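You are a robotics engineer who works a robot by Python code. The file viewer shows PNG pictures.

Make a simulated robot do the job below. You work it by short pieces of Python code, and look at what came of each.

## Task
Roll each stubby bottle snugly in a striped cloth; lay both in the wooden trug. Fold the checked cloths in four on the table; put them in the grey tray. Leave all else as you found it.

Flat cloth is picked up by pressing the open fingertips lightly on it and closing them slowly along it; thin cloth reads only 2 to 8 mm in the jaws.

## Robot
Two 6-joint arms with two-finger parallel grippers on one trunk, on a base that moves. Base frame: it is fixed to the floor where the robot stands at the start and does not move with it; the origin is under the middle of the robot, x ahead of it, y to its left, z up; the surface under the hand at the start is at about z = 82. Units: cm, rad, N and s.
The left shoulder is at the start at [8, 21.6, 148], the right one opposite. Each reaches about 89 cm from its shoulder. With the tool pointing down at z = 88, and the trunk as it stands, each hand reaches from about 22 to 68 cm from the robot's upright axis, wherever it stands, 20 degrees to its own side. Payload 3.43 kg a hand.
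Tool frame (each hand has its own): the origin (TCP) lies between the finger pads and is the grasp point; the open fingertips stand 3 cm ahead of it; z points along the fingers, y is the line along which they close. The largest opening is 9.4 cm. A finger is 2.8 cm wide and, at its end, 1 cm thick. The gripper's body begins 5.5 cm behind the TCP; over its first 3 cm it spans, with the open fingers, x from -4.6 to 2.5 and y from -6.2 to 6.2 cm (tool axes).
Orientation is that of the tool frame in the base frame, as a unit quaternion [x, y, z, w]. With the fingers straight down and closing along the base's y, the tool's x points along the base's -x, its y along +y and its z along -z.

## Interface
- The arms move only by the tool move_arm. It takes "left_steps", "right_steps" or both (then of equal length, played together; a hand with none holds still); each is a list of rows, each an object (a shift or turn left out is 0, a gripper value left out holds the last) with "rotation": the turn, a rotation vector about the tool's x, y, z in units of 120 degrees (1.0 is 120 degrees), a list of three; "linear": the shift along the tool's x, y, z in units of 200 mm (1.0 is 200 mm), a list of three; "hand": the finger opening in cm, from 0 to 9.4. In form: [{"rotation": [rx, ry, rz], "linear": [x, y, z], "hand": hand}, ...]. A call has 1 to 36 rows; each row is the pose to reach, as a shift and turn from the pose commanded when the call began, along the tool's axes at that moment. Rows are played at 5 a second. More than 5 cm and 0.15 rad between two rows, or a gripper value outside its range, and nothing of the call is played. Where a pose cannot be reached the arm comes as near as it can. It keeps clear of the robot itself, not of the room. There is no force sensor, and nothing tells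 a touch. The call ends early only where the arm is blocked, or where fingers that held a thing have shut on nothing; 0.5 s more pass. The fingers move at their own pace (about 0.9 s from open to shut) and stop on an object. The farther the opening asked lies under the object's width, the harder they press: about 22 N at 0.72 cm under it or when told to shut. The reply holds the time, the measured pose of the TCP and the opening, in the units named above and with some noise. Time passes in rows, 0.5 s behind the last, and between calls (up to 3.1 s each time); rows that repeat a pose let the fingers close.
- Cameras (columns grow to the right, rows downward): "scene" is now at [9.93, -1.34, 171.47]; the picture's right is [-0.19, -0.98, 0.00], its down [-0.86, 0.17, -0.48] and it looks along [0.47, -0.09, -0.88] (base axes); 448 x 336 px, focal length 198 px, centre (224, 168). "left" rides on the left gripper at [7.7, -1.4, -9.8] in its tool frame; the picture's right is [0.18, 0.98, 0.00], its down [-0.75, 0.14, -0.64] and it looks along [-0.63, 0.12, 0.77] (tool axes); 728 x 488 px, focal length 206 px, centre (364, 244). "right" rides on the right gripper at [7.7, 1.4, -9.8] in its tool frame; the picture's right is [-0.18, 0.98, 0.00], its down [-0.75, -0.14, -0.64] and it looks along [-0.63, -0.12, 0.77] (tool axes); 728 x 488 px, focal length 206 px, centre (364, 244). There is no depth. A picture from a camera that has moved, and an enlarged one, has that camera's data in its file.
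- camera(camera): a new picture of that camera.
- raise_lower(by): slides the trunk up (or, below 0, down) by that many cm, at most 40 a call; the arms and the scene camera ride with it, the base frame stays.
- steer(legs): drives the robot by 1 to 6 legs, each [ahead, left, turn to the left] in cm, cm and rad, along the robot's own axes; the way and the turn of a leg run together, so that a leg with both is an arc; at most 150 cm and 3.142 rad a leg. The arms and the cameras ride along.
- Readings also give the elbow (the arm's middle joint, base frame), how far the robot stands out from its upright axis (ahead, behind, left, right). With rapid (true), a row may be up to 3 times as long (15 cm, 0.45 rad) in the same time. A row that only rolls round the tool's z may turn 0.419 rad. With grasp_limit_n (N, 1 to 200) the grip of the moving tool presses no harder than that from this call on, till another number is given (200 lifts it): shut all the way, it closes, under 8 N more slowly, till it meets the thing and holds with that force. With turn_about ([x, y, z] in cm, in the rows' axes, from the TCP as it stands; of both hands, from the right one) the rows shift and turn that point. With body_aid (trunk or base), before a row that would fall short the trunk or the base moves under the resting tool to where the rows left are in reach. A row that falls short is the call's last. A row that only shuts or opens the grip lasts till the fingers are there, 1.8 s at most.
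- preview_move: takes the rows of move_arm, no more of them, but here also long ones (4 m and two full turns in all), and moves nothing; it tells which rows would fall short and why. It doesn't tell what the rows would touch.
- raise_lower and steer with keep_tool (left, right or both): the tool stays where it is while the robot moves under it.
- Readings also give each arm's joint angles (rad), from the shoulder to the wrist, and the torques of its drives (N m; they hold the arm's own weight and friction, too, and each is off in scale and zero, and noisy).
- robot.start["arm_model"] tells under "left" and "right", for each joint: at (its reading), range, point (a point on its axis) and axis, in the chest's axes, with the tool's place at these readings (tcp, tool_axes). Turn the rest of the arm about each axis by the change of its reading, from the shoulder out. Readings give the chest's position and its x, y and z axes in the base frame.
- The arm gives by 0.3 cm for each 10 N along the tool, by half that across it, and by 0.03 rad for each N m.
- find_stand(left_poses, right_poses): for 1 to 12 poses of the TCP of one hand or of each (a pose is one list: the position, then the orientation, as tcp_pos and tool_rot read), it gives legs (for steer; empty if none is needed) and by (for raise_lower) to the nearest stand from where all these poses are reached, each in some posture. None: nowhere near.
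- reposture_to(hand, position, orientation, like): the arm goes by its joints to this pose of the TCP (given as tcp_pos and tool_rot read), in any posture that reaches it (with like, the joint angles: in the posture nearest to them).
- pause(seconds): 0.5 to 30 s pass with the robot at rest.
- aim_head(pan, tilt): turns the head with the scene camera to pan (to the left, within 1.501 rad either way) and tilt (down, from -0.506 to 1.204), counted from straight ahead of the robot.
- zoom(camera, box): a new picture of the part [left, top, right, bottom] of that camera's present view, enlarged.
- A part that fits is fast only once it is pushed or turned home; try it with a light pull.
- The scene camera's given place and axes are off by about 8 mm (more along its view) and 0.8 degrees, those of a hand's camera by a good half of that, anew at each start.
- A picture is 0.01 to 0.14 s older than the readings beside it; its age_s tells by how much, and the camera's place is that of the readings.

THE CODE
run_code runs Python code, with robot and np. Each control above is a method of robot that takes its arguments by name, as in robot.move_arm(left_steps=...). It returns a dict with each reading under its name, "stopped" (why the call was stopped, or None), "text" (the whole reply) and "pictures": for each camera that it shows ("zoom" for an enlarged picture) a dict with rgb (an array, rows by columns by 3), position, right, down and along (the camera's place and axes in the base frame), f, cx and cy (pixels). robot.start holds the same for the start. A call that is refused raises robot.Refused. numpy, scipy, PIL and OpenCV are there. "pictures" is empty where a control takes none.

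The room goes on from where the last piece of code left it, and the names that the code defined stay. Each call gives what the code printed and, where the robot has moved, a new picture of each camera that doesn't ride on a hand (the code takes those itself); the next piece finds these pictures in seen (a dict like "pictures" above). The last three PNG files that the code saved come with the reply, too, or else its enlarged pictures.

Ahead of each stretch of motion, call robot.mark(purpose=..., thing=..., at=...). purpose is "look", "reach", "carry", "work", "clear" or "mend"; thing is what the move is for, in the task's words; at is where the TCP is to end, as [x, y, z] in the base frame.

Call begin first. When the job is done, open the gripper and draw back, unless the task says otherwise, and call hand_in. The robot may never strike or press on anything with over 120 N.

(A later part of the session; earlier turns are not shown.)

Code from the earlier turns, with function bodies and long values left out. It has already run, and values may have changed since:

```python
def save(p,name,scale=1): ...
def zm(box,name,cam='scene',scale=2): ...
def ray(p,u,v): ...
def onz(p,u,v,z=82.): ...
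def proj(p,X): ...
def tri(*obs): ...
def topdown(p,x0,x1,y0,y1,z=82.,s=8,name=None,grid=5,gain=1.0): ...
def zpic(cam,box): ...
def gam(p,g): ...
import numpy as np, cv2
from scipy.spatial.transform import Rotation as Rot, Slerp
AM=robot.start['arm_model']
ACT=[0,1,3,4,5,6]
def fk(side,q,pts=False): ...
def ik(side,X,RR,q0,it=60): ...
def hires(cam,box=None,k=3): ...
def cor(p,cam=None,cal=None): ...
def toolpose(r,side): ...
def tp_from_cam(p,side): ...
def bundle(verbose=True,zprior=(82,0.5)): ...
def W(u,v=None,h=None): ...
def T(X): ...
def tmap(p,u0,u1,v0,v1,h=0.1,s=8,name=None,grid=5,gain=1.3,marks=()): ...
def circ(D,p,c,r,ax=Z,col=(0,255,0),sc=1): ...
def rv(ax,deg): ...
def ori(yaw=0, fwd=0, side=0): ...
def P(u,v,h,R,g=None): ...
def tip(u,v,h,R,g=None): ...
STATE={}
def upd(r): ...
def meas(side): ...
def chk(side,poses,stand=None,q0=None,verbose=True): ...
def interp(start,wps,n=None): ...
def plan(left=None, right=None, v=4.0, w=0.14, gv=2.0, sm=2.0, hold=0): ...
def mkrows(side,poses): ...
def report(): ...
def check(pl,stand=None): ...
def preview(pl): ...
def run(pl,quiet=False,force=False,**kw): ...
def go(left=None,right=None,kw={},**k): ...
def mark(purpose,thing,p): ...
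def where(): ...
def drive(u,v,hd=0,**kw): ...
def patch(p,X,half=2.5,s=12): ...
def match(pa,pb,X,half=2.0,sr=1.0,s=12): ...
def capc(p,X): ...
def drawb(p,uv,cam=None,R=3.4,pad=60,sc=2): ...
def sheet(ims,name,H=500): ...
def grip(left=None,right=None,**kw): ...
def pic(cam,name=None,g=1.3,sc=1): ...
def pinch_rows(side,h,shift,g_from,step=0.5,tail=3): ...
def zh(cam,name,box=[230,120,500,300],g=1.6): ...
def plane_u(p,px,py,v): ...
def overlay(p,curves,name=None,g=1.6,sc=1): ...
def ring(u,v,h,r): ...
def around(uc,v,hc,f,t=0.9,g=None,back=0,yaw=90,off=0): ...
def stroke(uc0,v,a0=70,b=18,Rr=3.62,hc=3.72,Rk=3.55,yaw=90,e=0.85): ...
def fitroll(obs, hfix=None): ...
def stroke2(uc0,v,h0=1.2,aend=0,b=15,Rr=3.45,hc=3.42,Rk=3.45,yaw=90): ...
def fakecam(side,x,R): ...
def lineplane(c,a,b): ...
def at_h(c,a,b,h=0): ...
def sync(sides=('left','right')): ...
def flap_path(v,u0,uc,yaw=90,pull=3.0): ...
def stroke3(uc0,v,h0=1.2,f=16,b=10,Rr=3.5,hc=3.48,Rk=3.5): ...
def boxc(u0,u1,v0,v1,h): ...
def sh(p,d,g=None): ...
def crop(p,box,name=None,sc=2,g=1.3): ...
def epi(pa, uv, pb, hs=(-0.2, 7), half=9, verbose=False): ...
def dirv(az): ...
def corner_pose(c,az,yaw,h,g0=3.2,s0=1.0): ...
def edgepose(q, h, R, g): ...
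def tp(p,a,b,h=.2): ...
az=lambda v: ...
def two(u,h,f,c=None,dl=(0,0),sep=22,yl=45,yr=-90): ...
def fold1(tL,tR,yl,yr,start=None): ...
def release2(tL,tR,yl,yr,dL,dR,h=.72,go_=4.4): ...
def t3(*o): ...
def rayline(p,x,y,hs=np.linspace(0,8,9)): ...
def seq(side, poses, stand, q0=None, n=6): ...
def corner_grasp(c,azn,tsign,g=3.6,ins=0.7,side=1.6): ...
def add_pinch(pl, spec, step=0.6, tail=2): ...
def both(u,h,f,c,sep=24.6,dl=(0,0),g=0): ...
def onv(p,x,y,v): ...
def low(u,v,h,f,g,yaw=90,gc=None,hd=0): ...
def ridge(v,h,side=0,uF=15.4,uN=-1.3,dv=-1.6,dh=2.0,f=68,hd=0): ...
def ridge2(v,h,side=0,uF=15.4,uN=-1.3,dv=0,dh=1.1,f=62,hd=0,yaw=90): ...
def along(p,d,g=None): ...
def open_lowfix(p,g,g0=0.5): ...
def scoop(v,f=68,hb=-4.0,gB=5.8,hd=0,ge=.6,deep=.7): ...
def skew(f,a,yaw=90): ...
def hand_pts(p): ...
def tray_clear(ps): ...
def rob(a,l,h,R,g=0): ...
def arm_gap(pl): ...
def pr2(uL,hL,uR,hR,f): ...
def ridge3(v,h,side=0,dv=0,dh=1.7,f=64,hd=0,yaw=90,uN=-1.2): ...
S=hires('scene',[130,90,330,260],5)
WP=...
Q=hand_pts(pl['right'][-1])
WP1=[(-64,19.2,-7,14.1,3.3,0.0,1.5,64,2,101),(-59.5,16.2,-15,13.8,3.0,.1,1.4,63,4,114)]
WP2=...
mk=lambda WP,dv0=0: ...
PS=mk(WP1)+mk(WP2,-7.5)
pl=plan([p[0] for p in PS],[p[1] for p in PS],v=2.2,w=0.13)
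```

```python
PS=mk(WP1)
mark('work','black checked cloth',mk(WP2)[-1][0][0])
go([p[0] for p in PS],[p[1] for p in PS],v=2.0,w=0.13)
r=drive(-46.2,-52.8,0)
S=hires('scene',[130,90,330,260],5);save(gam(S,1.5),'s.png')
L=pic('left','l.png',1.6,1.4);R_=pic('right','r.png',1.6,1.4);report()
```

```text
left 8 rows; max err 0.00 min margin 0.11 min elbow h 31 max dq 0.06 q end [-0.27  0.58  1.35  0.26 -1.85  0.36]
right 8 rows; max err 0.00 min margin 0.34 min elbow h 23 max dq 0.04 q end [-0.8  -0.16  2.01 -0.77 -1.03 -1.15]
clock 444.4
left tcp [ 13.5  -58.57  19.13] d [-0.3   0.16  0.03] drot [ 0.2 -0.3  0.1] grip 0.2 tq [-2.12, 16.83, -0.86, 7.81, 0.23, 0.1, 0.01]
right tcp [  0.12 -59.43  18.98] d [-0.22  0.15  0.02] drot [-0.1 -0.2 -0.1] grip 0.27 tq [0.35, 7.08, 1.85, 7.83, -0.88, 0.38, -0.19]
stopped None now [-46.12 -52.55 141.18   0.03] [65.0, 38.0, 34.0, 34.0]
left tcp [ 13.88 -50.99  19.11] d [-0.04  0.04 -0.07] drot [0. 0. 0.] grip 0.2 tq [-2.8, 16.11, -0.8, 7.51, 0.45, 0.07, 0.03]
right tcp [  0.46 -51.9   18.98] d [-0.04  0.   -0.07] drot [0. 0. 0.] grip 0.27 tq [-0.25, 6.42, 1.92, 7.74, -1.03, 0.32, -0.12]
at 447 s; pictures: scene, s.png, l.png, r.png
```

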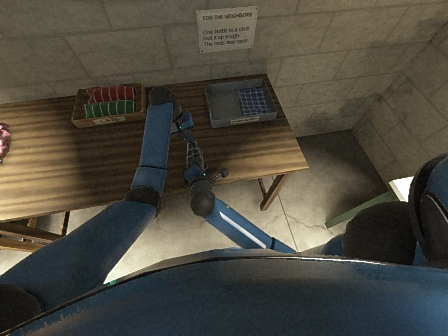

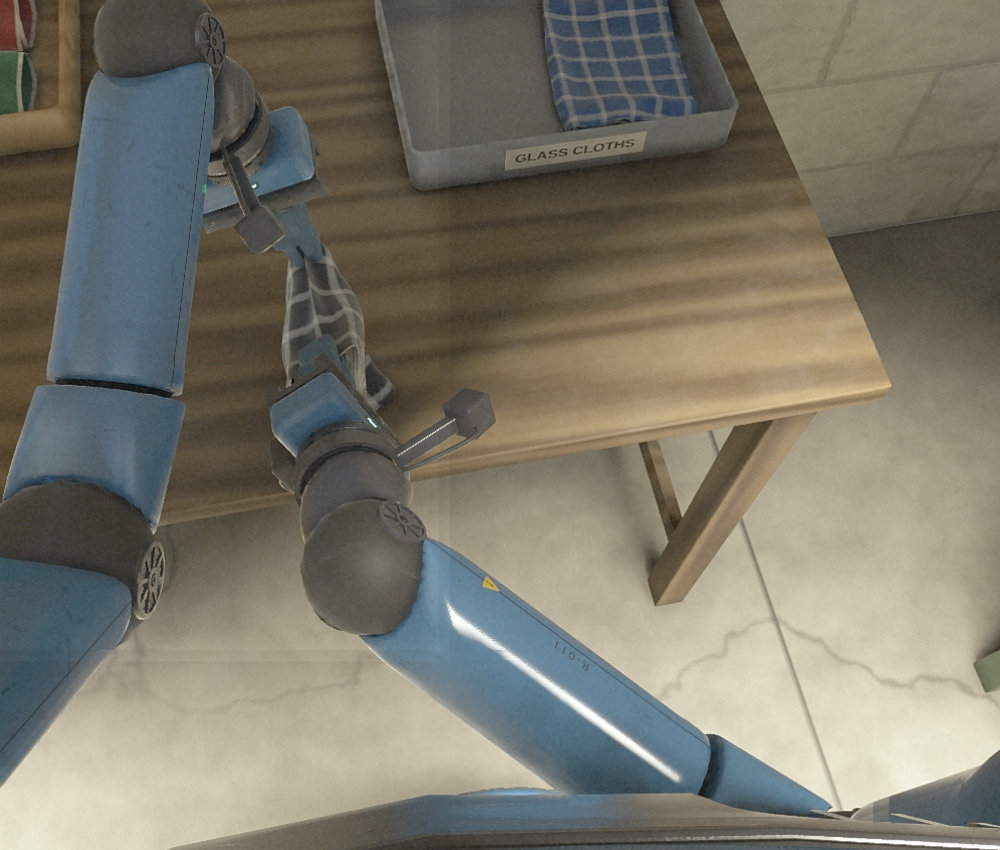

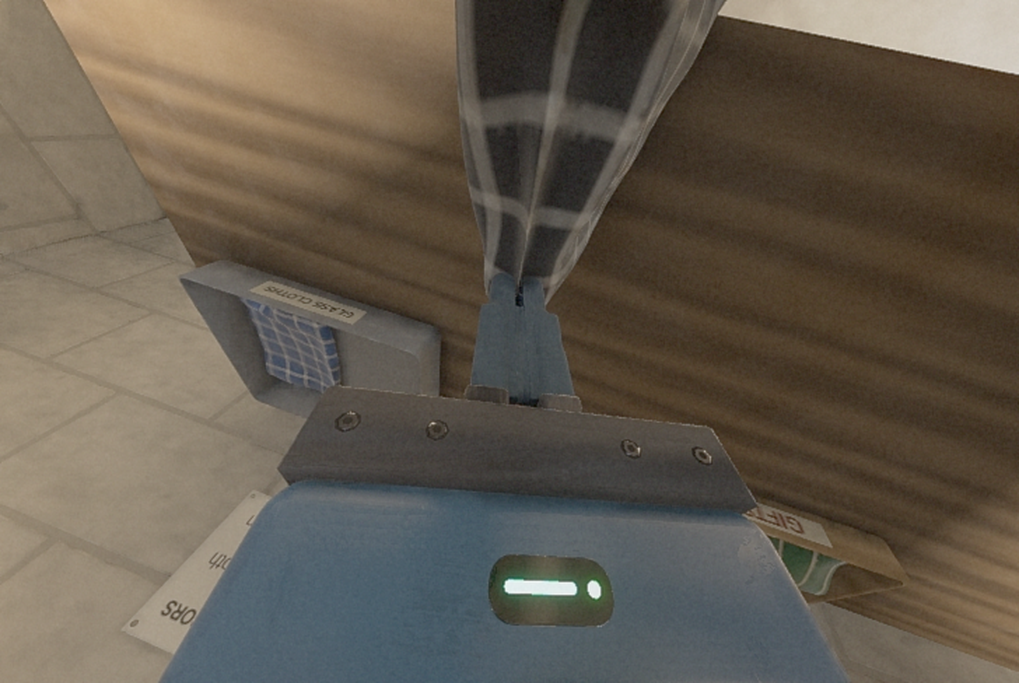

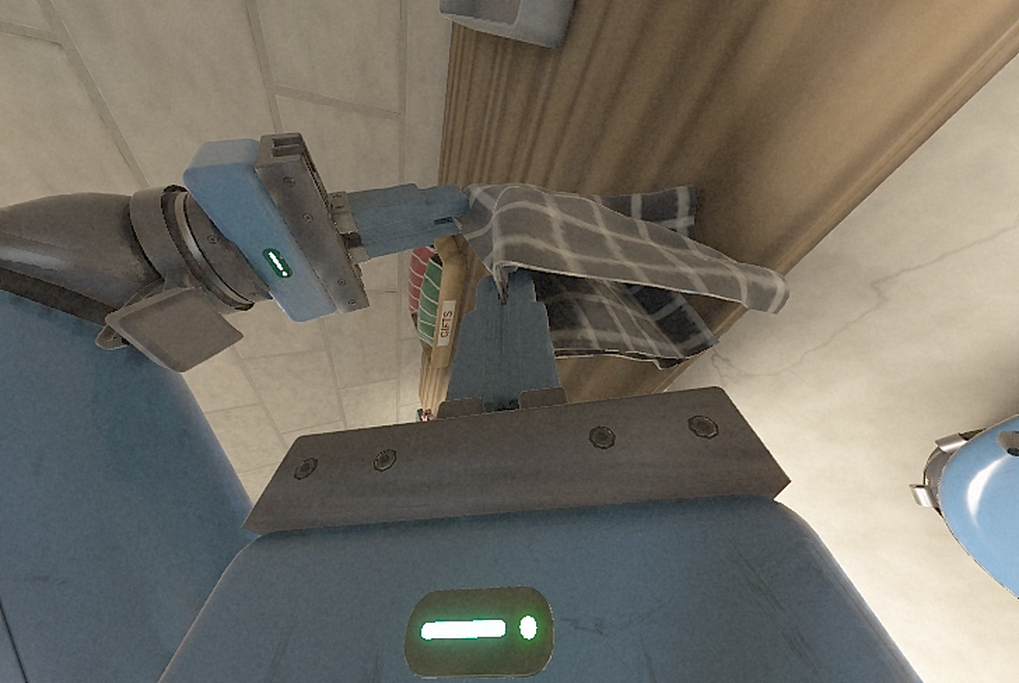

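```python
R1=hires('right',[330,90,600,300],4);
edge=[[0.2,v,0] for v in np.arange(-80,-35,2.)]
g1=[[[u,v,0] for v in np.arange(-66,-40,2.)] for u in (5,10,15)]
overlay(R1,[edge]+g1+[[[u,v,0] for u in (0,15)] for v in (-50,-55,-60,-65)],'r.png',1.7)
L1=hires('left',[250,0,560,230],4);save(gam(L1,1.7),'l.png')
```

```text
at 449 s; pictures: r.png, l.png
```

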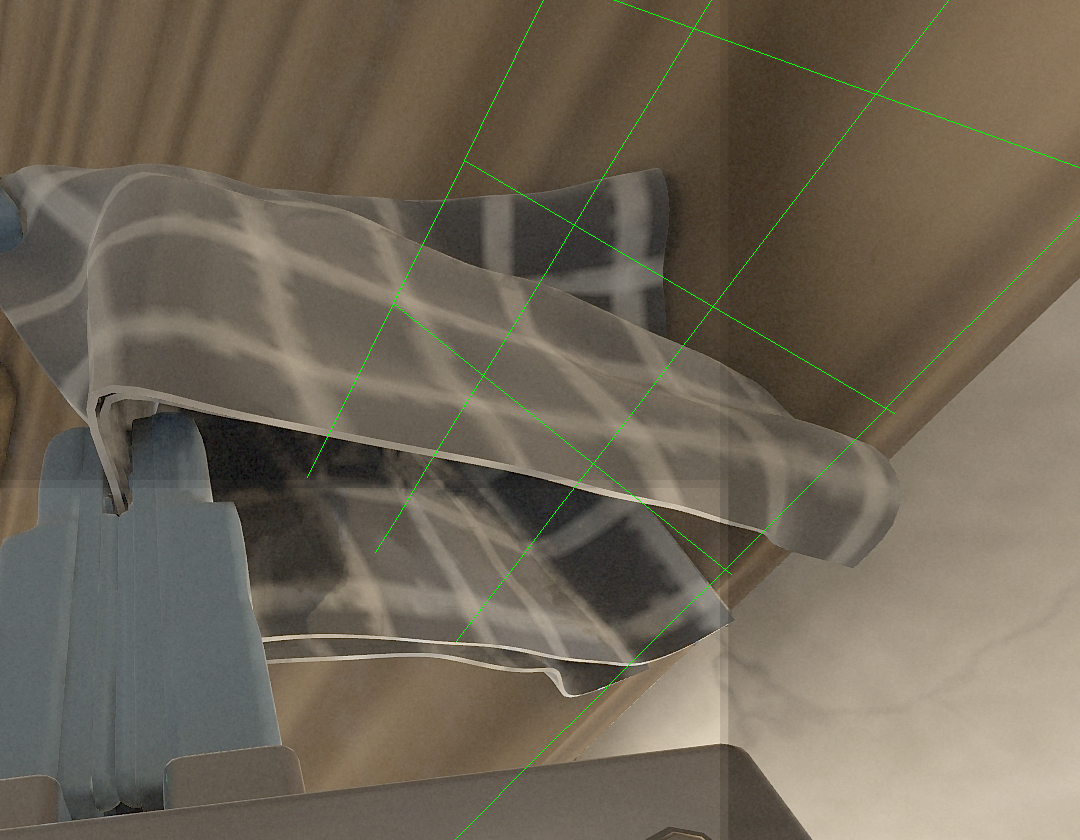

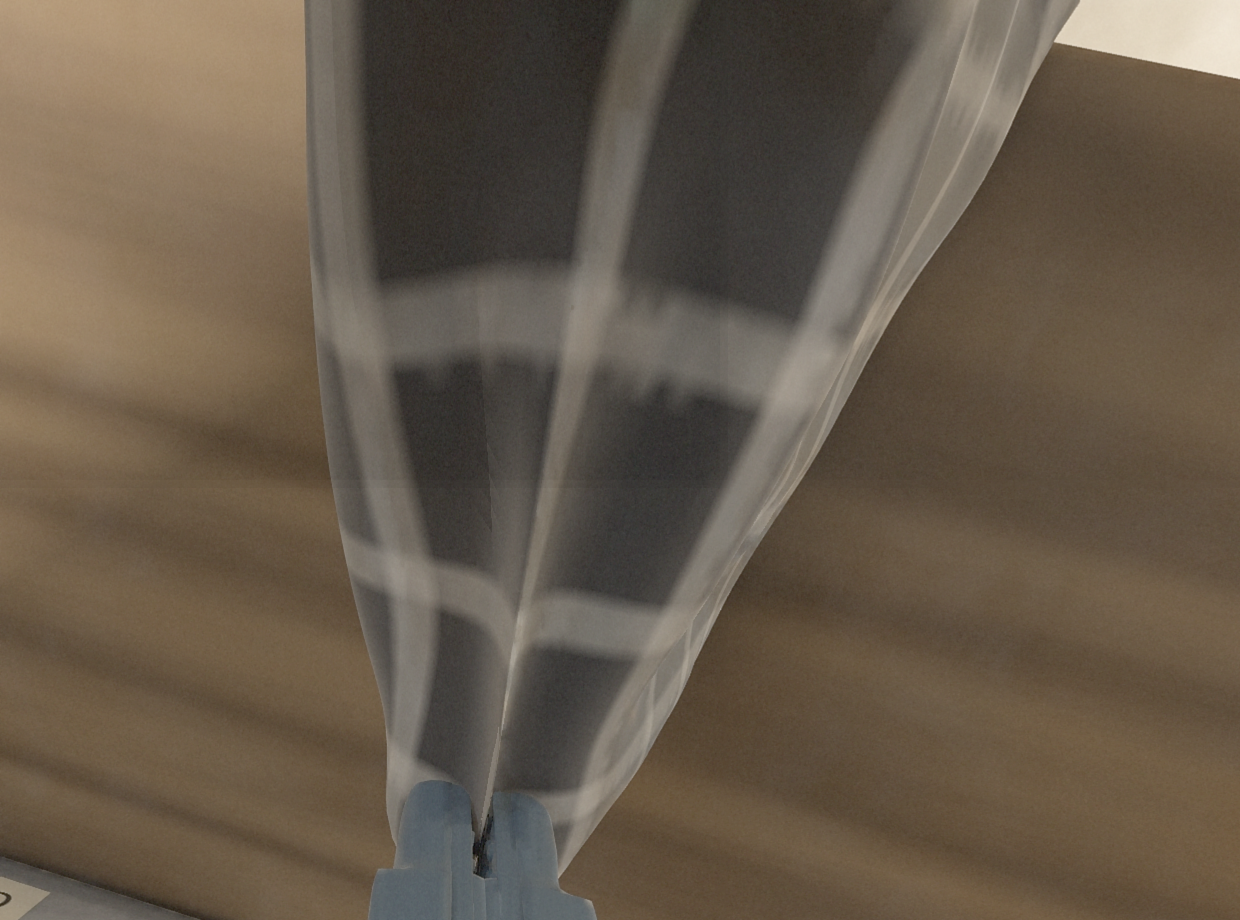

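```python
def ridgeR(u,v,h,psi,side=0,dv=0,dh=1.5,f=64,hd=0,yaw=96,sep=10.8):
    Rz=rv([0,0,1],psi);N=np.array([u,v,h+dh])+Rz@np.array([-sep,dv,0])
    return tip(u,v,h,Rz@ori(0,0,side),0),tip(*N,Rz@rv([0,0,1],hd)@ori(yaw,f),0)
print(AM['left']['range'],AM['right']['range'],ACT)
for ahead in (50,54):
  for vo in (6,10):
    u0,v0=-46.1,-52.55
    A=[ridgeR(13.0,-50.5,20.5,15,-6,0,1.3,63,0,104),ridgeR(u0+ahead+3,v0+vo-2,21.3,55,0,0,1.2,62,-4,97),ridgeR(u0+ahead+2,v0+vo,21.3,90,0,0,1.2,62,-8,96)]
    B=[ridgeR(u0+ahead-1,v0+vo,18,90,-10,0,1.2,62,-8,108),ridgeR(u0+ahead-3,v0+vo,12,90,-25,.2,1.0,60,-6,135),ridgeR(u0+ahead-4,v0+vo,6,90,-38,.4,.7,59,-4,158),ridgeR(u0+ahead-6,v0+vo,1.8,90,-45,.6,.4,58,-2,170)]
    pl=plan([p[0] for p in A+B],[p[1] for p in A+B],v=2.6,w=0.14)
    print(ahead,vo);check(pl);preview(pl);print(min(arm_gap(pl)))
```

```text
[[-1.8675, 1.8675], [-1.15192, 2.16421], [0.0, 0.0], [0.03491, 2.56563], [-2.86234, 2.86234], [-2.00713, 2.00713], [-3.00197, 3.00197]] [[-1.8675, 1.8675], [-1.15192, 2.16421], [0.0, 0.0], [0.03491, 2.56563], [-2.86234, 2.86234], [-2.00713, 2.00713], [-3.00197, 3.00197]] [0, 1, 3, 4, 5, 6]
50 6
left 24 rows; max err 6.37 min margin 0.00 min elbow h 23 max dq 0.15 q end [-0.67 -0.29  1.81 -0.58 -0.94  2.45]
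right 24 rows; max err 33.95 min margin 0.00 min elbow h 23 max dq 0.28 q end [ 0.09  0.01  1.4   1.01 -1.53 -3.  ]
left hand would fall short: row 4, 5, 6, 7, 8, 9, 10, 11, 12, 13, 14 (row 4: joint 5 at its end (1 is at the shoulder); short by 0.7 cm and 0.07 rad; another posture of the arm reaches the last pose; with body_aid the robot looks for a place from which the rows are in reach)
right hand would fall short: row 14, 15, 16, 17, 18, 19, 20, 21, 22, 23, 24 (row 14: joint 6 at its end (1 is at the shoulder); short by 0.8 cm and 0.052 rad; another posture of the arm reaches the last pose; with body_aid the robot looks for a place from which the rows are in reach)
15.9
50 10
left 24 rows; max err 7.03 min margin 0.00 min elbow h 23 max dq 0.16 q end [-0.53 -0.35  1.85 -0.5  -0.86  2.3 ]
right 24 rows; max err 32.75 min margin 0.00 min elbow h 23 max dq 0.25 q end [-0.03  0.01  1.41  1.03 -1.43 -3.  ]
left hand would fall short: row 4, 5, 6, 7, 8, 9, 10, 11, 12, 13, 14 (row 4: joint 5 at its end (1 is at the shoulder); short by 0.9 cm and 0.07 rad; another posture of the arm reaches the last pose; with body_aid the robot looks for a place from which the rows are in reach)
right hand would fall short: row 15, 16, 17, 18, 19, 20, 21, 22, 23, 24 (row 15: joint 6 at its end (1 is at the shoulder); short by 2.2 cm and 0.14 rad; another posture of the arm reaches the last pose; with body_aid the robot looks for a place from which the rows are in reach)
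15.9
54 6
left 24 rows; max err 4.19 min margin 0.00 min elbow h 23 max dq 0.15 q end [-0.58 -0.2   1.73 -0.52 -0.91  2.34]
right 24 rows; max err 34.26 min margin 0.00 min elbow h 23 max dq 0.30 q end [ 0.08  0.13  1.26  1.02 -1.51 -3.  ]
left hand would fall short: row 4, 5, 6, 7, 8, 9, 10, 11, 12, 13, 14 (row 4: joint 5 at its end (1 is at the shoulder); short by 0.4 cm and 0.035 rad; another posture of the arm reaches the last pose; with body_aid the robot looks for a place from which the rows are in reach)
right hand would fall short: row 14, 15, 16, 17, 18, 19, 20, 21, 22, 23, 24 (row 14: joint 6 at its end (1 is at the shoulder); short by 1.3 cm and 0.07 rad; another posture of the arm reaches the last pose; with body_aid the robot looks for a place from which the rows are in reach)
15.9
54 10
left 24 rows; max err 4.85 min margin 0.00 min elbow h 23 max dq 0.16 q end [-0.45 -0.25  1.78 -0.43 -0.84  2.2 ]
right 24 rows; max err 33.18 min margin 0.00 min elbow h 23 max dq 0.26 q end [-0.02  0.12  1.27  1.03 -1.42 -3.  ]
left hand would fall short: row 4, 5, 6, 7, 8, 9, 10, 11, 12, 13, 14 (row 4: joint 5 at its end (1 is at the shoulder); short by 0.6 cm and 0.052 rad; another posture of the arm reaches the last pose; with body_aid the robot looks for a place from which the rows are in reach)
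right hand would fall short: row 14, 15, 16, 17, 18, 19, 20, 21, 22, 23, 24 (row 14: joint 6 at its end (1 is at the shoulder); short by 0.6 cm and 0.035 rad; another posture of the arm reaches the last pose; with body_aid the robot looks for a place from which the rows are in reach)
15.9
at 449 s; pictures: scene
```

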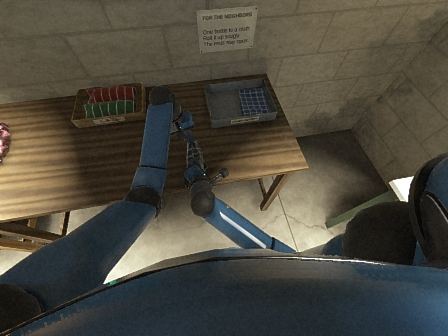

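```python
qL0=np.array(STATE['left_joint angles']);qR0=np.array(STATE['right_joint angles'])
def path_ok(PS,stand,qs=None,n=5):
    res=[]
    for k,s in enumerate(('left','right')):
        poses=[p[k] for p in PS];ps=[poses[0]]
        for a,b in zip(poses[:-1],poses[1:]):
            S=Slerp([0,1],Rot.from_matrix([a[1],b[1]]));ps+=[(a[0]+(b[0]-a[0])*t,S(t).as_matrix(),0) for t in np.linspace(0,1,n+1)[1:]]
        o=chk(s,ps,stand,None if qs is None else qs[k],verbose=False)
        res.append((round(max(a[1] for a in o),2),round(min(a[2] for a in o),2),o[-1][0][ACT].round(2),o[-1][3].round(0)))
    return res
for H in (146,):
 for hd0 in (0,20,35):
  for hx in (-5,-20):
   for vo in (2,12):
    st=(-46.1,-52.5,H,hd0);Rz=rv([0,0,1],hd0)
    def at(a,l): return (np.array([st[0],st[1],0])+Rz@np.array([a,l,0]))[:2]
    p0=at(59,2);p1=at(54,vo)
    PS=[ridgeR(*p0,21,hd0,-6,0,1.3,63,0,104),ridgeR(*p1,21.3,90,0,0,1.2,62,hx,96),ridgeR(p1[0]-3,p1[1],12,90,-25,.2,1,60,hx,135),ridgeR(p1[0]-7,p1[1],1.8,90,-45,.6,.4,58,hx,170)]
    print(H,hd0,hx,vo,path_ok(PS,st))
```

```text
146 0 -5 2 [(0.84, np.float64(0.0), array([-0.72, -0.12,  1.51, -0.66, -0.86,  2.59]), array([-39., -30.,  28.])), (37.67, np.float64(0.0), array([ 0.19,  0.14,  1.08,  1.01, -1.47, -3.  ]), array([-30., -76.,  29.]))]
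146 0 -5 12 [(2.29, np.float64(0.0), array([-0.4 , -0.27,  1.64, -0.46, -0.68,  2.23]), array([-44., -29.,  28.])), (34.95, np.float64(0.0), array([-0.08,  0.12,  1.11,  1.07, -1.25, -3.  ]), array([-30., -73.,  29.]))]
146 0 -20 2 [(0.84, np.float64(0.0), array([-0.72, -0.12,  1.51, -0.66, -0.86,  2.59]), array([-39., -30.,  28.])), (34.49, np.float64(0.0), array([ 0.19, -0.02,  1.27,  1.07, -1.27, -3.  ]), array([-35., -75.,  28.]))]
146 0 -20 12 [(2.29, np.float64(0.0), array([-0.4 , -0.27,  1.64, -0.46, -0.68,  2.23]), array([-44., -29.,  28.])), (31.38, np.float64(0.0), array([-0.13, -0.03,  1.28,  1.1 , -1.01, -3.  ]), array([-35., -74.,  28.]))]
146 20 -5 2 [(0.84, np.float64(0.0), array([-0.45, -0.21,  1.59, -0.12, -0.6 ,  1.74]), array([-50., -29.,  28.])), (32.53, np.float64(0.0), array([ 0.07, -0.16,  1.42,  1.09, -1.1 , -3.  ]), array([-33., -71.,  28.]))]
146 20 -5 12 [(2.29, np.float64(0.0), array([-0.06, -0.28,  1.65,  0.35, -0.63,  1.08]), array([-52., -31.,  28.])), (28.51, np.float64(0.0), array([-0.29, -0.14,  1.4 ,  1.08, -0.8 , -3.  ]), array([-32., -71.,  28.]))]
146 20 -20 2 [(0.84, np.float64(0.0), array([-0.45, -0.21,  1.59, -0.12, -0.6 ,  1.74]), array([-50., -29.,  28.])), (28.89, np.float64(0.0), array([-0.04, -0.28,  1.52,  1.1 , -0.78, -3.  ]), array([-37., -72.,  28.]))]
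146 20 -20 12 [(2.29, np.float64(0.0), array([-0.06, -0.28,  1.65,  0.35, -0.63,  1.08]), array([-52., -31.,  28.])), (21.21, np.float64(0.0), array([-0.45, -0.22,  1.47,  0.91, -0.45, -3.  ]), array([-34., -73.,  28.]))]
146 35 -5 2 [(0.84, np.float64(0.0), array([-0.22, -0.19,  1.57,  0.44, -0.68,  0.94]), array([-55., -31.,  28.])), (27.11, np.float64(0.0), array([-0.19, -0.31,  1.55,  1.08, -0.65, -3.  ]), array([-33., -71.,  29.]))]
146 35 -5 12 [(2.29, np.float64(0.0), array([ 0.15, -0.2 ,  1.58,  0.68, -0.88,  0.5 ]), array([-54., -33.,  28.])), (16.59, np.float64(0.0), array([-0.59, -0.21,  1.47,  0.74, -0.35, -3.  ]), array([-29., -69.,  28.]))]
146 35 -20 2 [(0.84, np.float64(0.0), array([-0.22, -0.19,  1.57,  0.44, -0.68,  0.94]), array([-55., -31.,  28.])), (13.42, np.float64(0.0), array([-0.43, -0.37,  1.59,  0.62, -0.26, -3.  ]), array([-32., -74.,  29.]))]
146 35 -20 12 [(2.29, np.float64(0.0), array([ 0.15, -0.2 ,  1.58,  0.68, -0.88,  0.5 ]), array([-54., -33.,  28.])), (0.01, np.float64(0.46), array([-0.8 , -0.22,  1.47, -0.57, -0.29, -2.32]), array([-28., -70.,  28.]))]
at 449 s; pictures: none, as the robot has not moved
```

```python
S=hires('scene',[280,90,448,280],5);save(gam(S,1.5),'s.png')
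p=pic('scene')
for x,y in((318,224),(395,197),(345,131),(300,136),(385,180),(410,180)):
    print((x,y),tp(p,x,y,-81.7).round(0),tp(p,x,y,-40).round(0),tp(p,x,y,0).round(0))
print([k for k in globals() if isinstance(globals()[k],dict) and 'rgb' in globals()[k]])
```

```text
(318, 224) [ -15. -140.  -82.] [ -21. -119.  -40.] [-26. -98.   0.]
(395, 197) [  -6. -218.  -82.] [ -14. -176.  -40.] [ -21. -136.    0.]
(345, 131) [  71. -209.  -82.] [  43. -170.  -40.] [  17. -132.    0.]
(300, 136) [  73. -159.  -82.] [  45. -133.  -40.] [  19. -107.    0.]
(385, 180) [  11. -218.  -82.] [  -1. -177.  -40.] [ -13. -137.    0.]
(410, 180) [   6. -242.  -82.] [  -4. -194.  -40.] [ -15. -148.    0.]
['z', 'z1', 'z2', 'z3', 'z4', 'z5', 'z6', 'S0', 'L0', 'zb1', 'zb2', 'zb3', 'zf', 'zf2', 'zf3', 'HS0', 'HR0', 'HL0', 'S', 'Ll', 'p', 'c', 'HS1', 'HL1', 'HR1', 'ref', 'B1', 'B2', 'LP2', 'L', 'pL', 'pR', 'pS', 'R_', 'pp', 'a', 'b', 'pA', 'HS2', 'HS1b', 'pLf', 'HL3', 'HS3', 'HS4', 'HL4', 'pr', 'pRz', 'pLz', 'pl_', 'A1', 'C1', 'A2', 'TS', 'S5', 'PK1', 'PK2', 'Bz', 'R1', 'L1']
at 449 s; pictures: s.png
```

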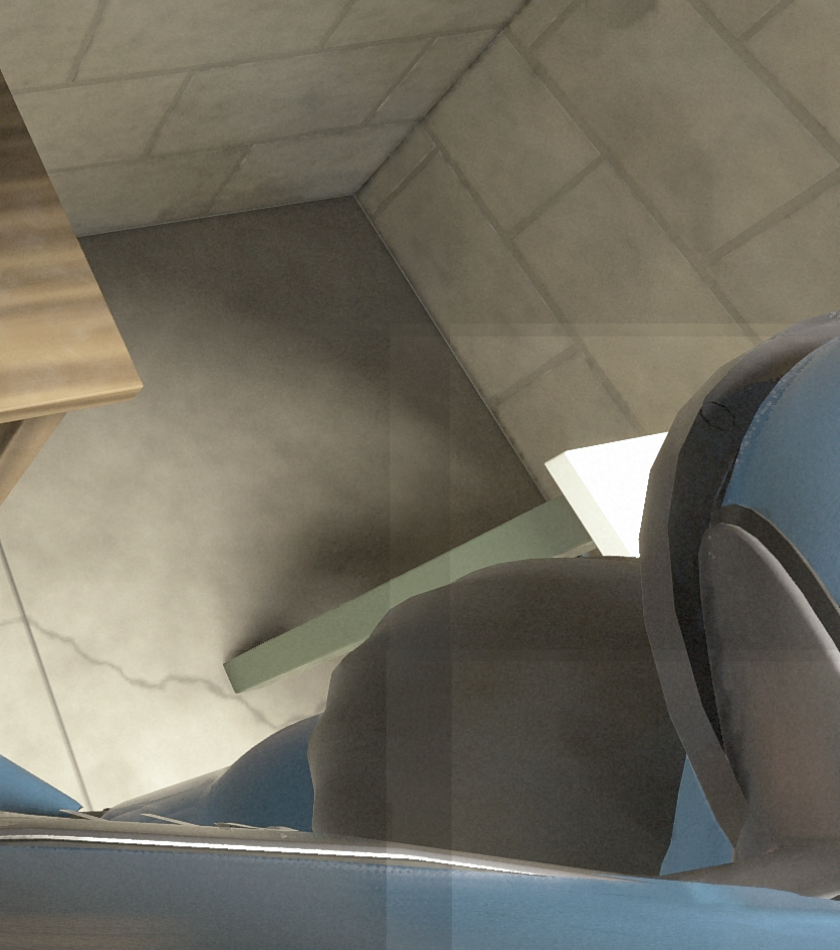

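```python
for H in (141.2,146,150):
  for u0 in (-46.1,-52):
   for vF in (-49,-44):
    st=(u0,-52.5,H,0)
    PS=[ridgeR(11,-50.5,20.5,20,-10,0,1.0,63,-2,100),ridgeR(3,vF,21.5,60,-16,0,.8,62,-6,94),ridgeR(-4.5,vF,21.5,90,-20,0,.8,62,-8,90),ridgeR(-3,vF,12,90,-5,0,.8,60,-8,80),ridgeR(3,vF,7.5,90,5,-.3,.7,57,-10,50)]
    a=path_ok(PS,st)
    st2=(u0+12,-52.5,H,0)
    PS2=[ridgeR(3+12,vF,7.5,90,5,-.3,.7,57,-10,50),ridgeR(16,vF,1.8,90,15,-.6,.4,53,-10,22)]
    q=[np.insert(x[2],2,0) for x in a]
    b=path_ok(PS2,st2,q)
    print(H,u0,vF,[x[:2] for x in a],[x[:3] for x in b])
```

```text
141.2 -46.1 -49 [(1.55, np.float64(0.0)), (0.01, np.float64(0.16))] [(0.0, np.float64(0.1), array([-0.36,  0.47,  1.07,  0.09, -1.79,  1.94])), (0.0, np.float64(0.45), array([ 0.11,  0.14,  1.3 ,  0.93, -1.44, -2.02]))]
141.2 -46.1 -44 [(1.51, np.float64(0.0)), (0.01, np.float64(0.23))] [(0.0, np.float64(0.07), array([-0.26,  0.42,  1.16,  0.07, -1.83,  1.84])), (0.0, np.float64(0.56), array([-0.02,  0.13,  1.31,  0.94, -1.34, -1.94]))]
141.2 -52 -49 [(0.02, np.float64(0.0)), (0.01, np.float64(0.15))] [(0.01, np.float64(0.19), array([-0.32,  0.72,  0.63,  0.08, -1.61,  1.89])), (0.0, np.float64(0.5), array([ 0.09,  0.33,  1.04,  0.94, -1.38, -2.07]))]
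141.2 -52 -44 [(0.13, np.float64(0.0)), (0.01, np.float64(0.22))] [(0.0, np.float64(0.16), array([-0.24,  0.65,  0.78,  0.06, -1.68,  1.81])), (0.0, np.float64(0.59), array([-0.02,  0.32,  1.05,  0.95, -1.3 , -2.  ]))]
146 -46.1 -49 [(0.0, np.float64(0.11)), (0.01, np.float64(0.02))] [(0.0, np.float64(0.24), array([-0.36,  0.52,  0.84,  0.09, -1.61,  1.92])), (0.0, np.float64(0.48), array([ 0.11,  0.19,  1.07,  0.96, -1.34, -2.16]))]
146 -46.1 -44 [(0.0, np.float64(0.09)), (0.01, np.float64(0.1))] [(0.0, np.float64(0.22), array([-0.26,  0.45,  0.95,  0.07, -1.66,  1.83])), (0.0, np.float64(0.55), array([-0.02,  0.18,  1.08,  0.98, -1.24, -2.09]))]
146 -52 -49 [(0.01, np.float64(0.15)), (0.01, np.float64(0.02))] [(8.28, np.float64(0.3), array([-0.32,  0.81,  0.33,  0.08, -1.39,  1.87])), (0.0, np.float64(0.43), array([ 0.09,  0.42,  0.73,  0.99, -1.26, -2.25]))]
146 -52 -44 [(0.01, np.float64(0.15)), (0.01, np.float64(0.09))] [(0.03, np.float64(0.18), array([-0.24,  0.85,  0.22,  0.06, -1.32,  1.78])), (0.0, np.float64(0.49), array([-0.02,  0.41,  0.75,  1.01, -1.18, -2.19]))]
150 -46.1 -49 [(0.0, np.float64(0.22)), (1.73, np.float64(0.0))] [(0.0, np.float64(0.37), array([-0.36,  0.62,  0.52,  0.09, -1.39,  1.9 ])), (0.0, np.float64(0.35), array([ 0.11,  0.27,  0.81,  1.  , -1.24, -2.32]))]
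150 -46.1 -44 [(0.0, np.float64(0.21)), (0.21, np.float64(0.0))] [(0.01, np.float64(0.35), array([-0.26,  0.52,  0.7 ,  0.07, -1.48,  1.82])), (0.0, np.float64(0.42), array([-0.02,  0.26,  0.83,  1.04, -1.14, -2.25]))]
150 -52 -49 [(0.0, np.float64(0.27)), (1.9, np.float64(0.0))] [(3.91, np.float64(0.05), array([-0.32,  0.87,  0.09,  0.08, -1.2 ,  1.86])), (0.67, np.float64(0.29), array([ 0.09,  0.51,  0.45,  1.04, -1.15, -2.42]))]
150 -52 -44 [(0.0, np.float64(0.27)), (0.57, np.float64(0.0))] [(2.6, np.float64(0.31), array([-0.24,  0.7 ,  0.43,  0.06, -1.38,  1.79])), (0.52, np.float64(0.35), array([-0.02,  0.52,  0.41,  1.1 , -1.06, -2.4 ]))]
at 449 s; pictures: none, as the robot has not moved
```

```python
vF=-44
PS=[ridgeR(10.5,-50,21.3,22,-13,0,1.1,63,-1,103),ridgeR(2.5,vF-1.5,21.5,60,-16,0,.8,62,-8,93),ridgeR(-4.5,vF,21.5,90,-20,0,.7,62,-10,88)]
mark('mend','black checked cloth',PS[-1][0][0])
r=robot.raise_lower(by=4.8);upd(r);sync();print(where())
pl=plan([p[0] for p in PS],[p[1] for p in PS],v=2.5,w=0.13)
check(pl);preview(pl);print(min(arm_gap(pl)))
r=robot.preview_move(**{s+'_steps':mkrows(s,ps[:36]) for s,ps in pl.items()})
if 'every row' in r['text']: run(pl)
S=hires('scene',[130,100,330,270],5);save(gam(S,1.5),'s.png')
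L=pic('left','l.png',1.6,1.4);R_=pic('right','r.png',1.6,1.4)
```

```text
(np.float64(-46.109108910662314), np.float64(-52.9158171828458), np.float64(145.95), np.float64(0.004931691548007961))
left 15 rows; max err 0.01 min margin 0.10 min elbow h 28 max dq 0.13 q end [-0.46 -0.08  2.28 -0.16 -1.88  1.96]
right 15 rows; max err 0.01 min margin 0.22 min elbow h 28 max dq 0.24 q end [ 0.02 -0.14  2.    1.06 -1.58 -2.79]
every row is in reach
16.1
left 15 rows; max err 0.01 min margin 0.10 min elbow h 28 max dq 0.13 q end [-0.46 -0.08  2.28 -0.16 -1.88  1.96]
right 15 rows; max err 0.01 min margin 0.22 min elbow h 28 max dq 0.24 q end [ 0.02 -0.14  2.    1.06 -1.58 -2.79]
clock 453.6
left tcp [ -5.57 -44.05  24.3 ] d [-0.05 -0.05 -0.02] drot [-0.3 -0.1 -0.1] grip 0.2 tq [-0.41, 4.9, -0.85, 6.73, -0.95, -0.25, 0.04]
right tcp [ -5.06 -57.25  23.53] d [-0.1   0.16 -0.08] drot [0.2 0.2 0.3] grip 0.27 tq [0.77, 7.29, 1.86, 6.98, 0.53, 0.18, -0.03]
at 454 s; pictures: scene, s.png, l.png, r.png
```

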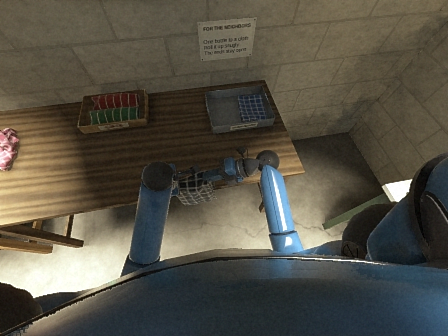

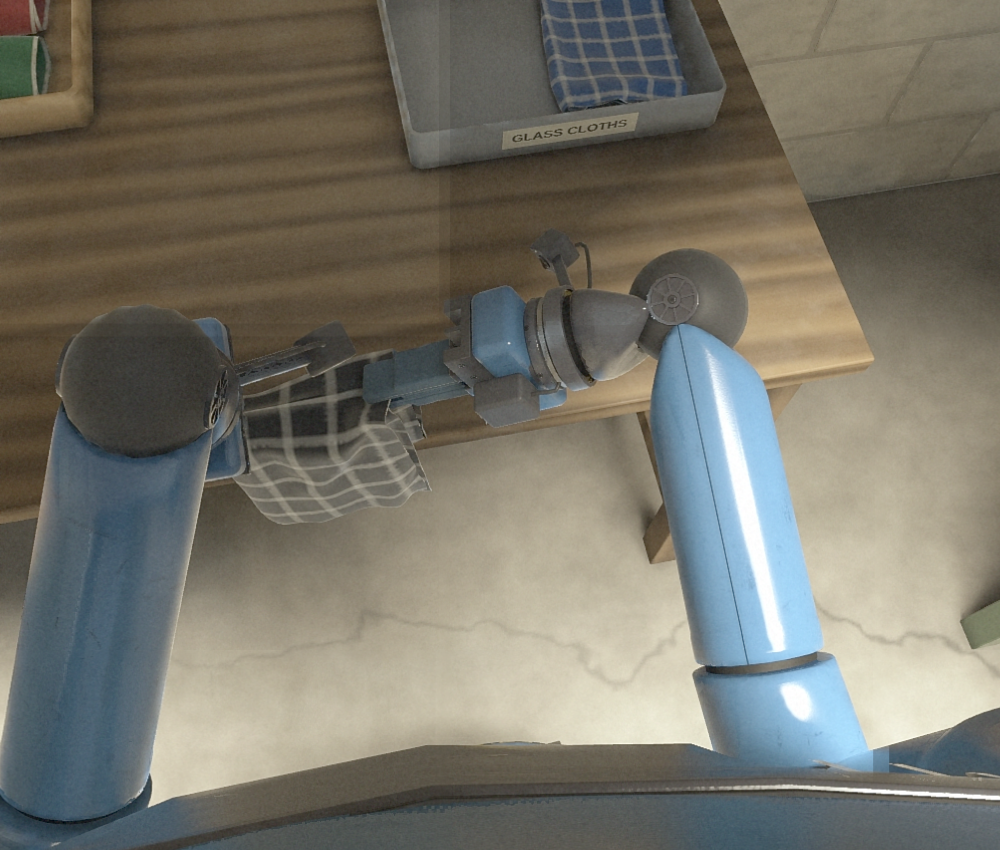

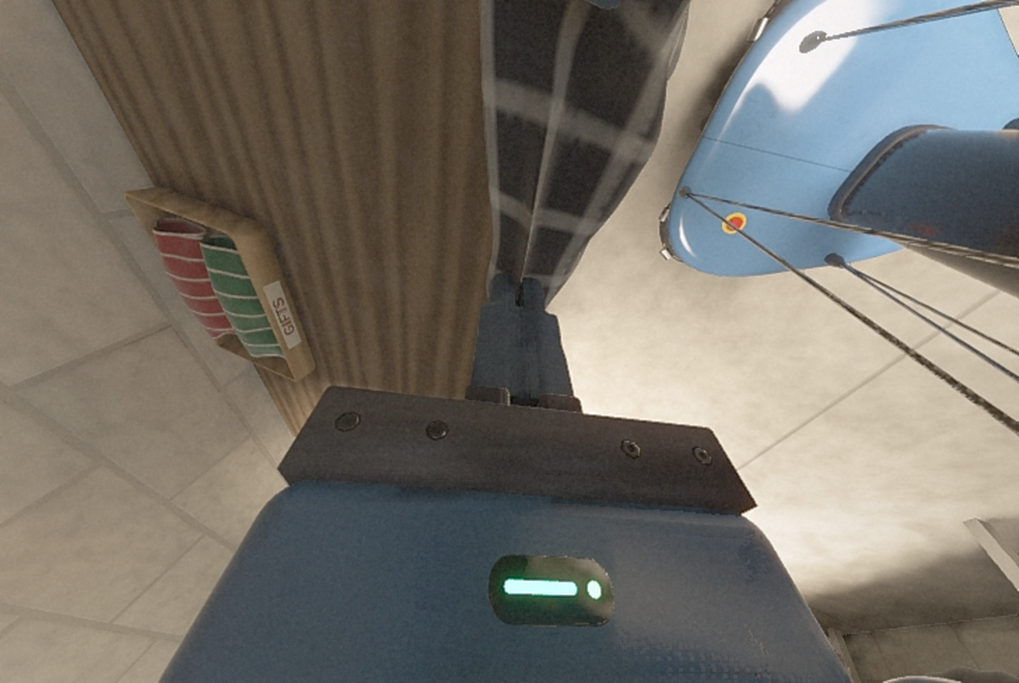

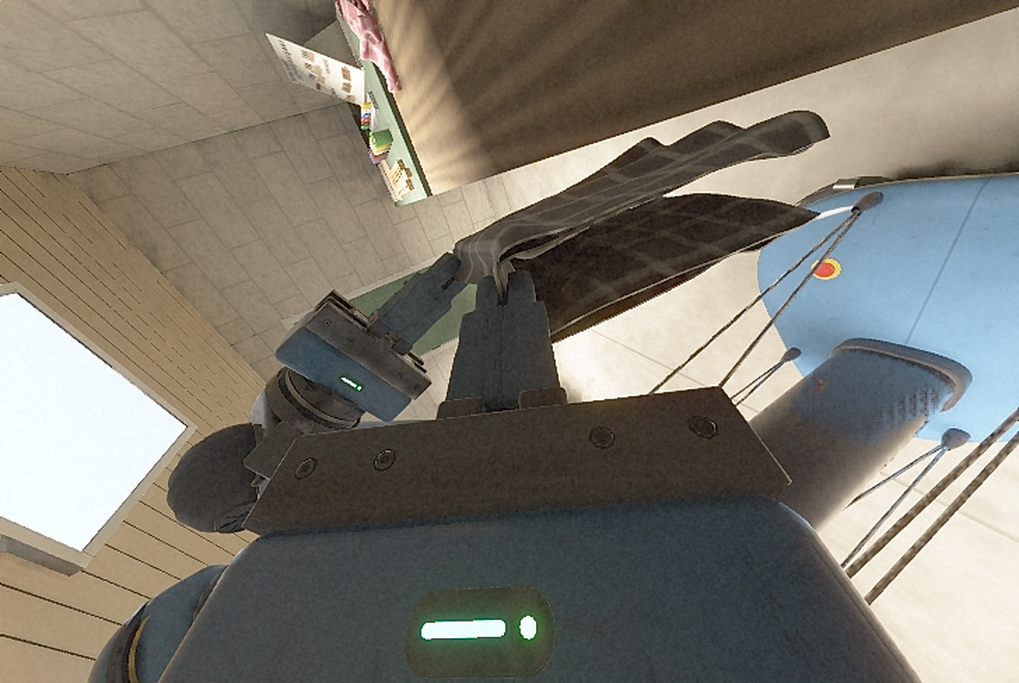

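```python
S=hires('scene',[165,160,230,215],6)
rect=[[[-7,v,h] for h in (22,1)] for v in (-42,-47,-52,-57)]+[[[-7,v,h] for v in (-42,-57)] for h in (1,8,15,22)]
overlay(S,rect,'s.png',1.7,2.6)
R1=hires('right',[310,60,610,260],4);save(gam(R1,2.0),'r.png')
L1=hires('left',[300,0,520,230],4);save(gam(L1,2.0),'l.png')
```

```text
at 454 s; pictures: s.png, r.png, l.png
```

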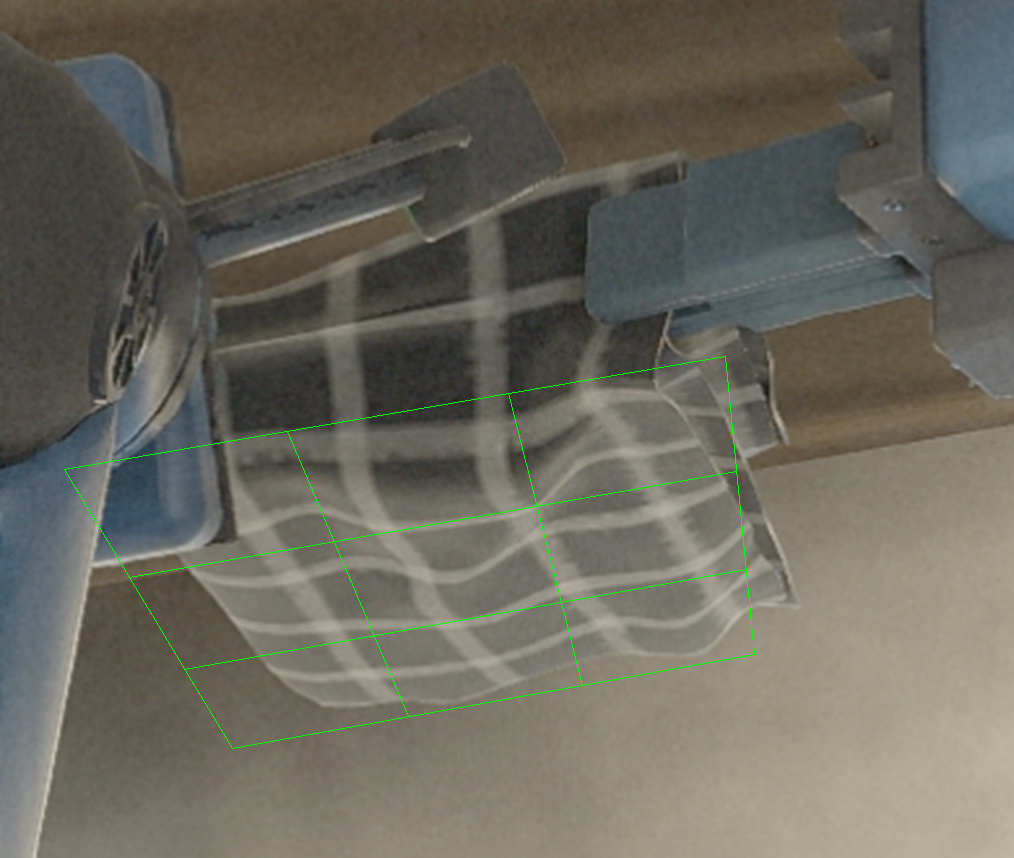

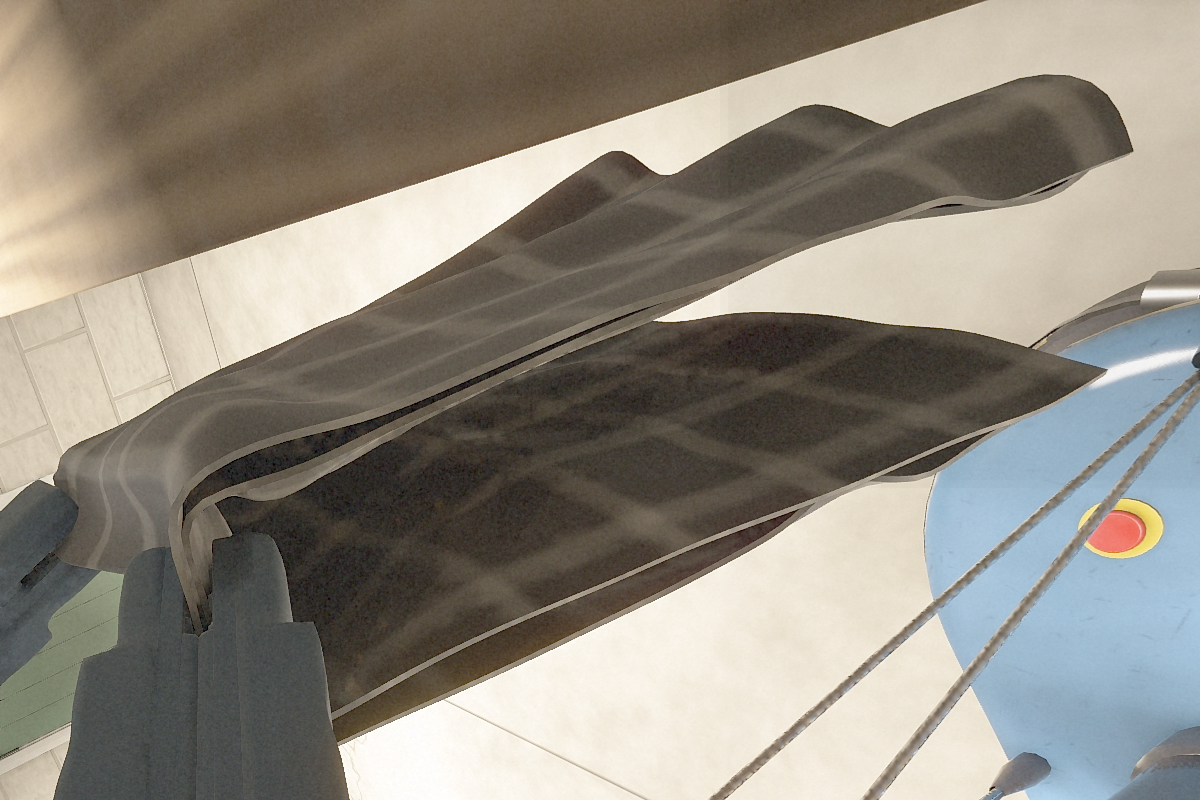

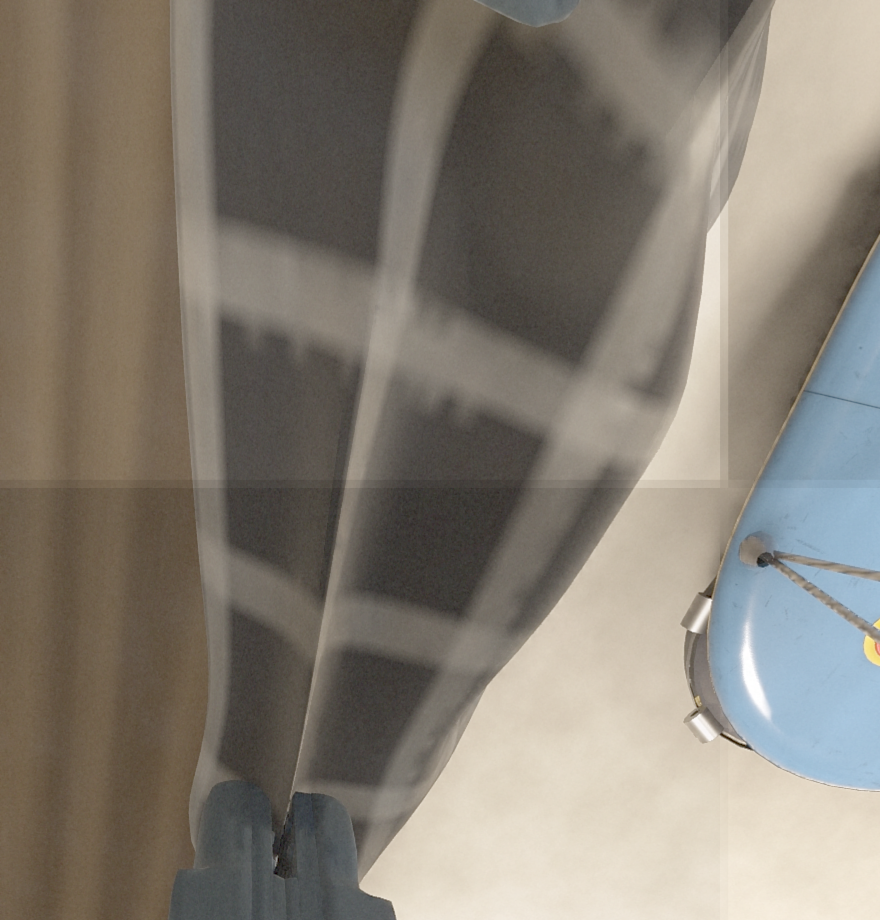

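```python
PS=[ridgeR(-3.8,vF,12.5,90,-12,0,.5,61,-10,82),ridgeR(-1.2,vF,7.5,90,-3,-.2,.5,58,-10,58),ridgeR(2.5,vF,4.8,90,6,-.4,.4,55,-10,34)]
pl=plan([p[0] for p in PS],[p[1] for p in PS],v=2.2,w=0.13)
check(pl);print(min(arm_gap(pl)))
r=robot.preview_move(**{s+'_steps':mkrows(s,ps[:36]) for s,ps in pl.items()});print(r['text'][:500])
cam=lambda p,s: p[0]+p[1]@np.array([7.7,1.4 if s=='right' else -1.4,-9.8])
fin=ridgeR(14.5,vF,1.8,90,15,-.6,.4,53,-10,24);print(cam(fin[1],'right'),hand_pts(fin[1])[:,2].min(),hand_pts(fin[0])[:,2].min())
if 'every row' in r['text']:
    mark('work','black checked cloth',fin[0][0])
    run(pl)
    drive(-37.6,where()[1],0)
S=hires('scene',[130,100,330,270],5);save(gam(S,1.5),'s.png')
L=pic('left','l.png',1.6,1.4);R_=pic('right','r.png',1.6,1.4);report()
```

```text
left 13 rows; max err 0.01 min margin 0.13 min elbow h 28 max dq 0.10 q end [-0.29  0.26  1.36  0.03 -1.72  1.86]
right 13 rows; max err 0.01 min margin 0.11 min elbow h 28 max dq 0.11 q end [-0.02  0.1   1.27  0.99 -1.3  -2.22]
18.0
every row is in reach
[ 14.36 -69.7    3.83] 0.7400478798409162 1.4505942891115975
left 13 rows; max err 0.01 min margin 0.13 min elbow h 28 max dq 0.10 q end [-0.29  0.26  1.36  0.03 -1.72  1.86]
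right 13 rows; max err 0.01 min margin 0.11 min elbow h 28 max dq 0.11 q end [-0.02  0.1   1.27  0.99 -1.3  -2.22]
clock 457.1
left tcp [  2.75 -44.15   7.72] d [-0.06 -0.15 -0.06] drot [-0.3 -0.3  0.3] grip 0.2 tq [-0.33, 10.5, -0.46, 7.61, -1.08, -0.58, 0.07]
right tcp [  2.33 -57.01   6.9 ] d [-0.14  0.21 -0.02] drot [ 0.7 -0.1  0.4] grip 0.27 tq [2.3, 12.75, 1.92, 7.12, 0.22, 0.07, 0.01]
stopped None now [-37.93 -52.9  145.95  -0.05] [56.0, 35.0, 34.0, 34.0]
left tcp [ 11.1  -44.22   7.8 ] d [-0.04  0.04 -0.07] drot [0. 0. 0.] grip 0.2 tq [0.27, 10.64, -0.79, 7.21, -1.15, -0.65, 0.03]
right tcp [ 10.7  -57.08   7.  ] d [-0.04  0.   -0.07] drot [0. 0. 0.] grip 0.27 tq [1.89, 11.86, 1.81, 7.22, 0.23, 0.18, -0.02]
at 459 s; pictures: scene, s.png, l.png, r.png
```

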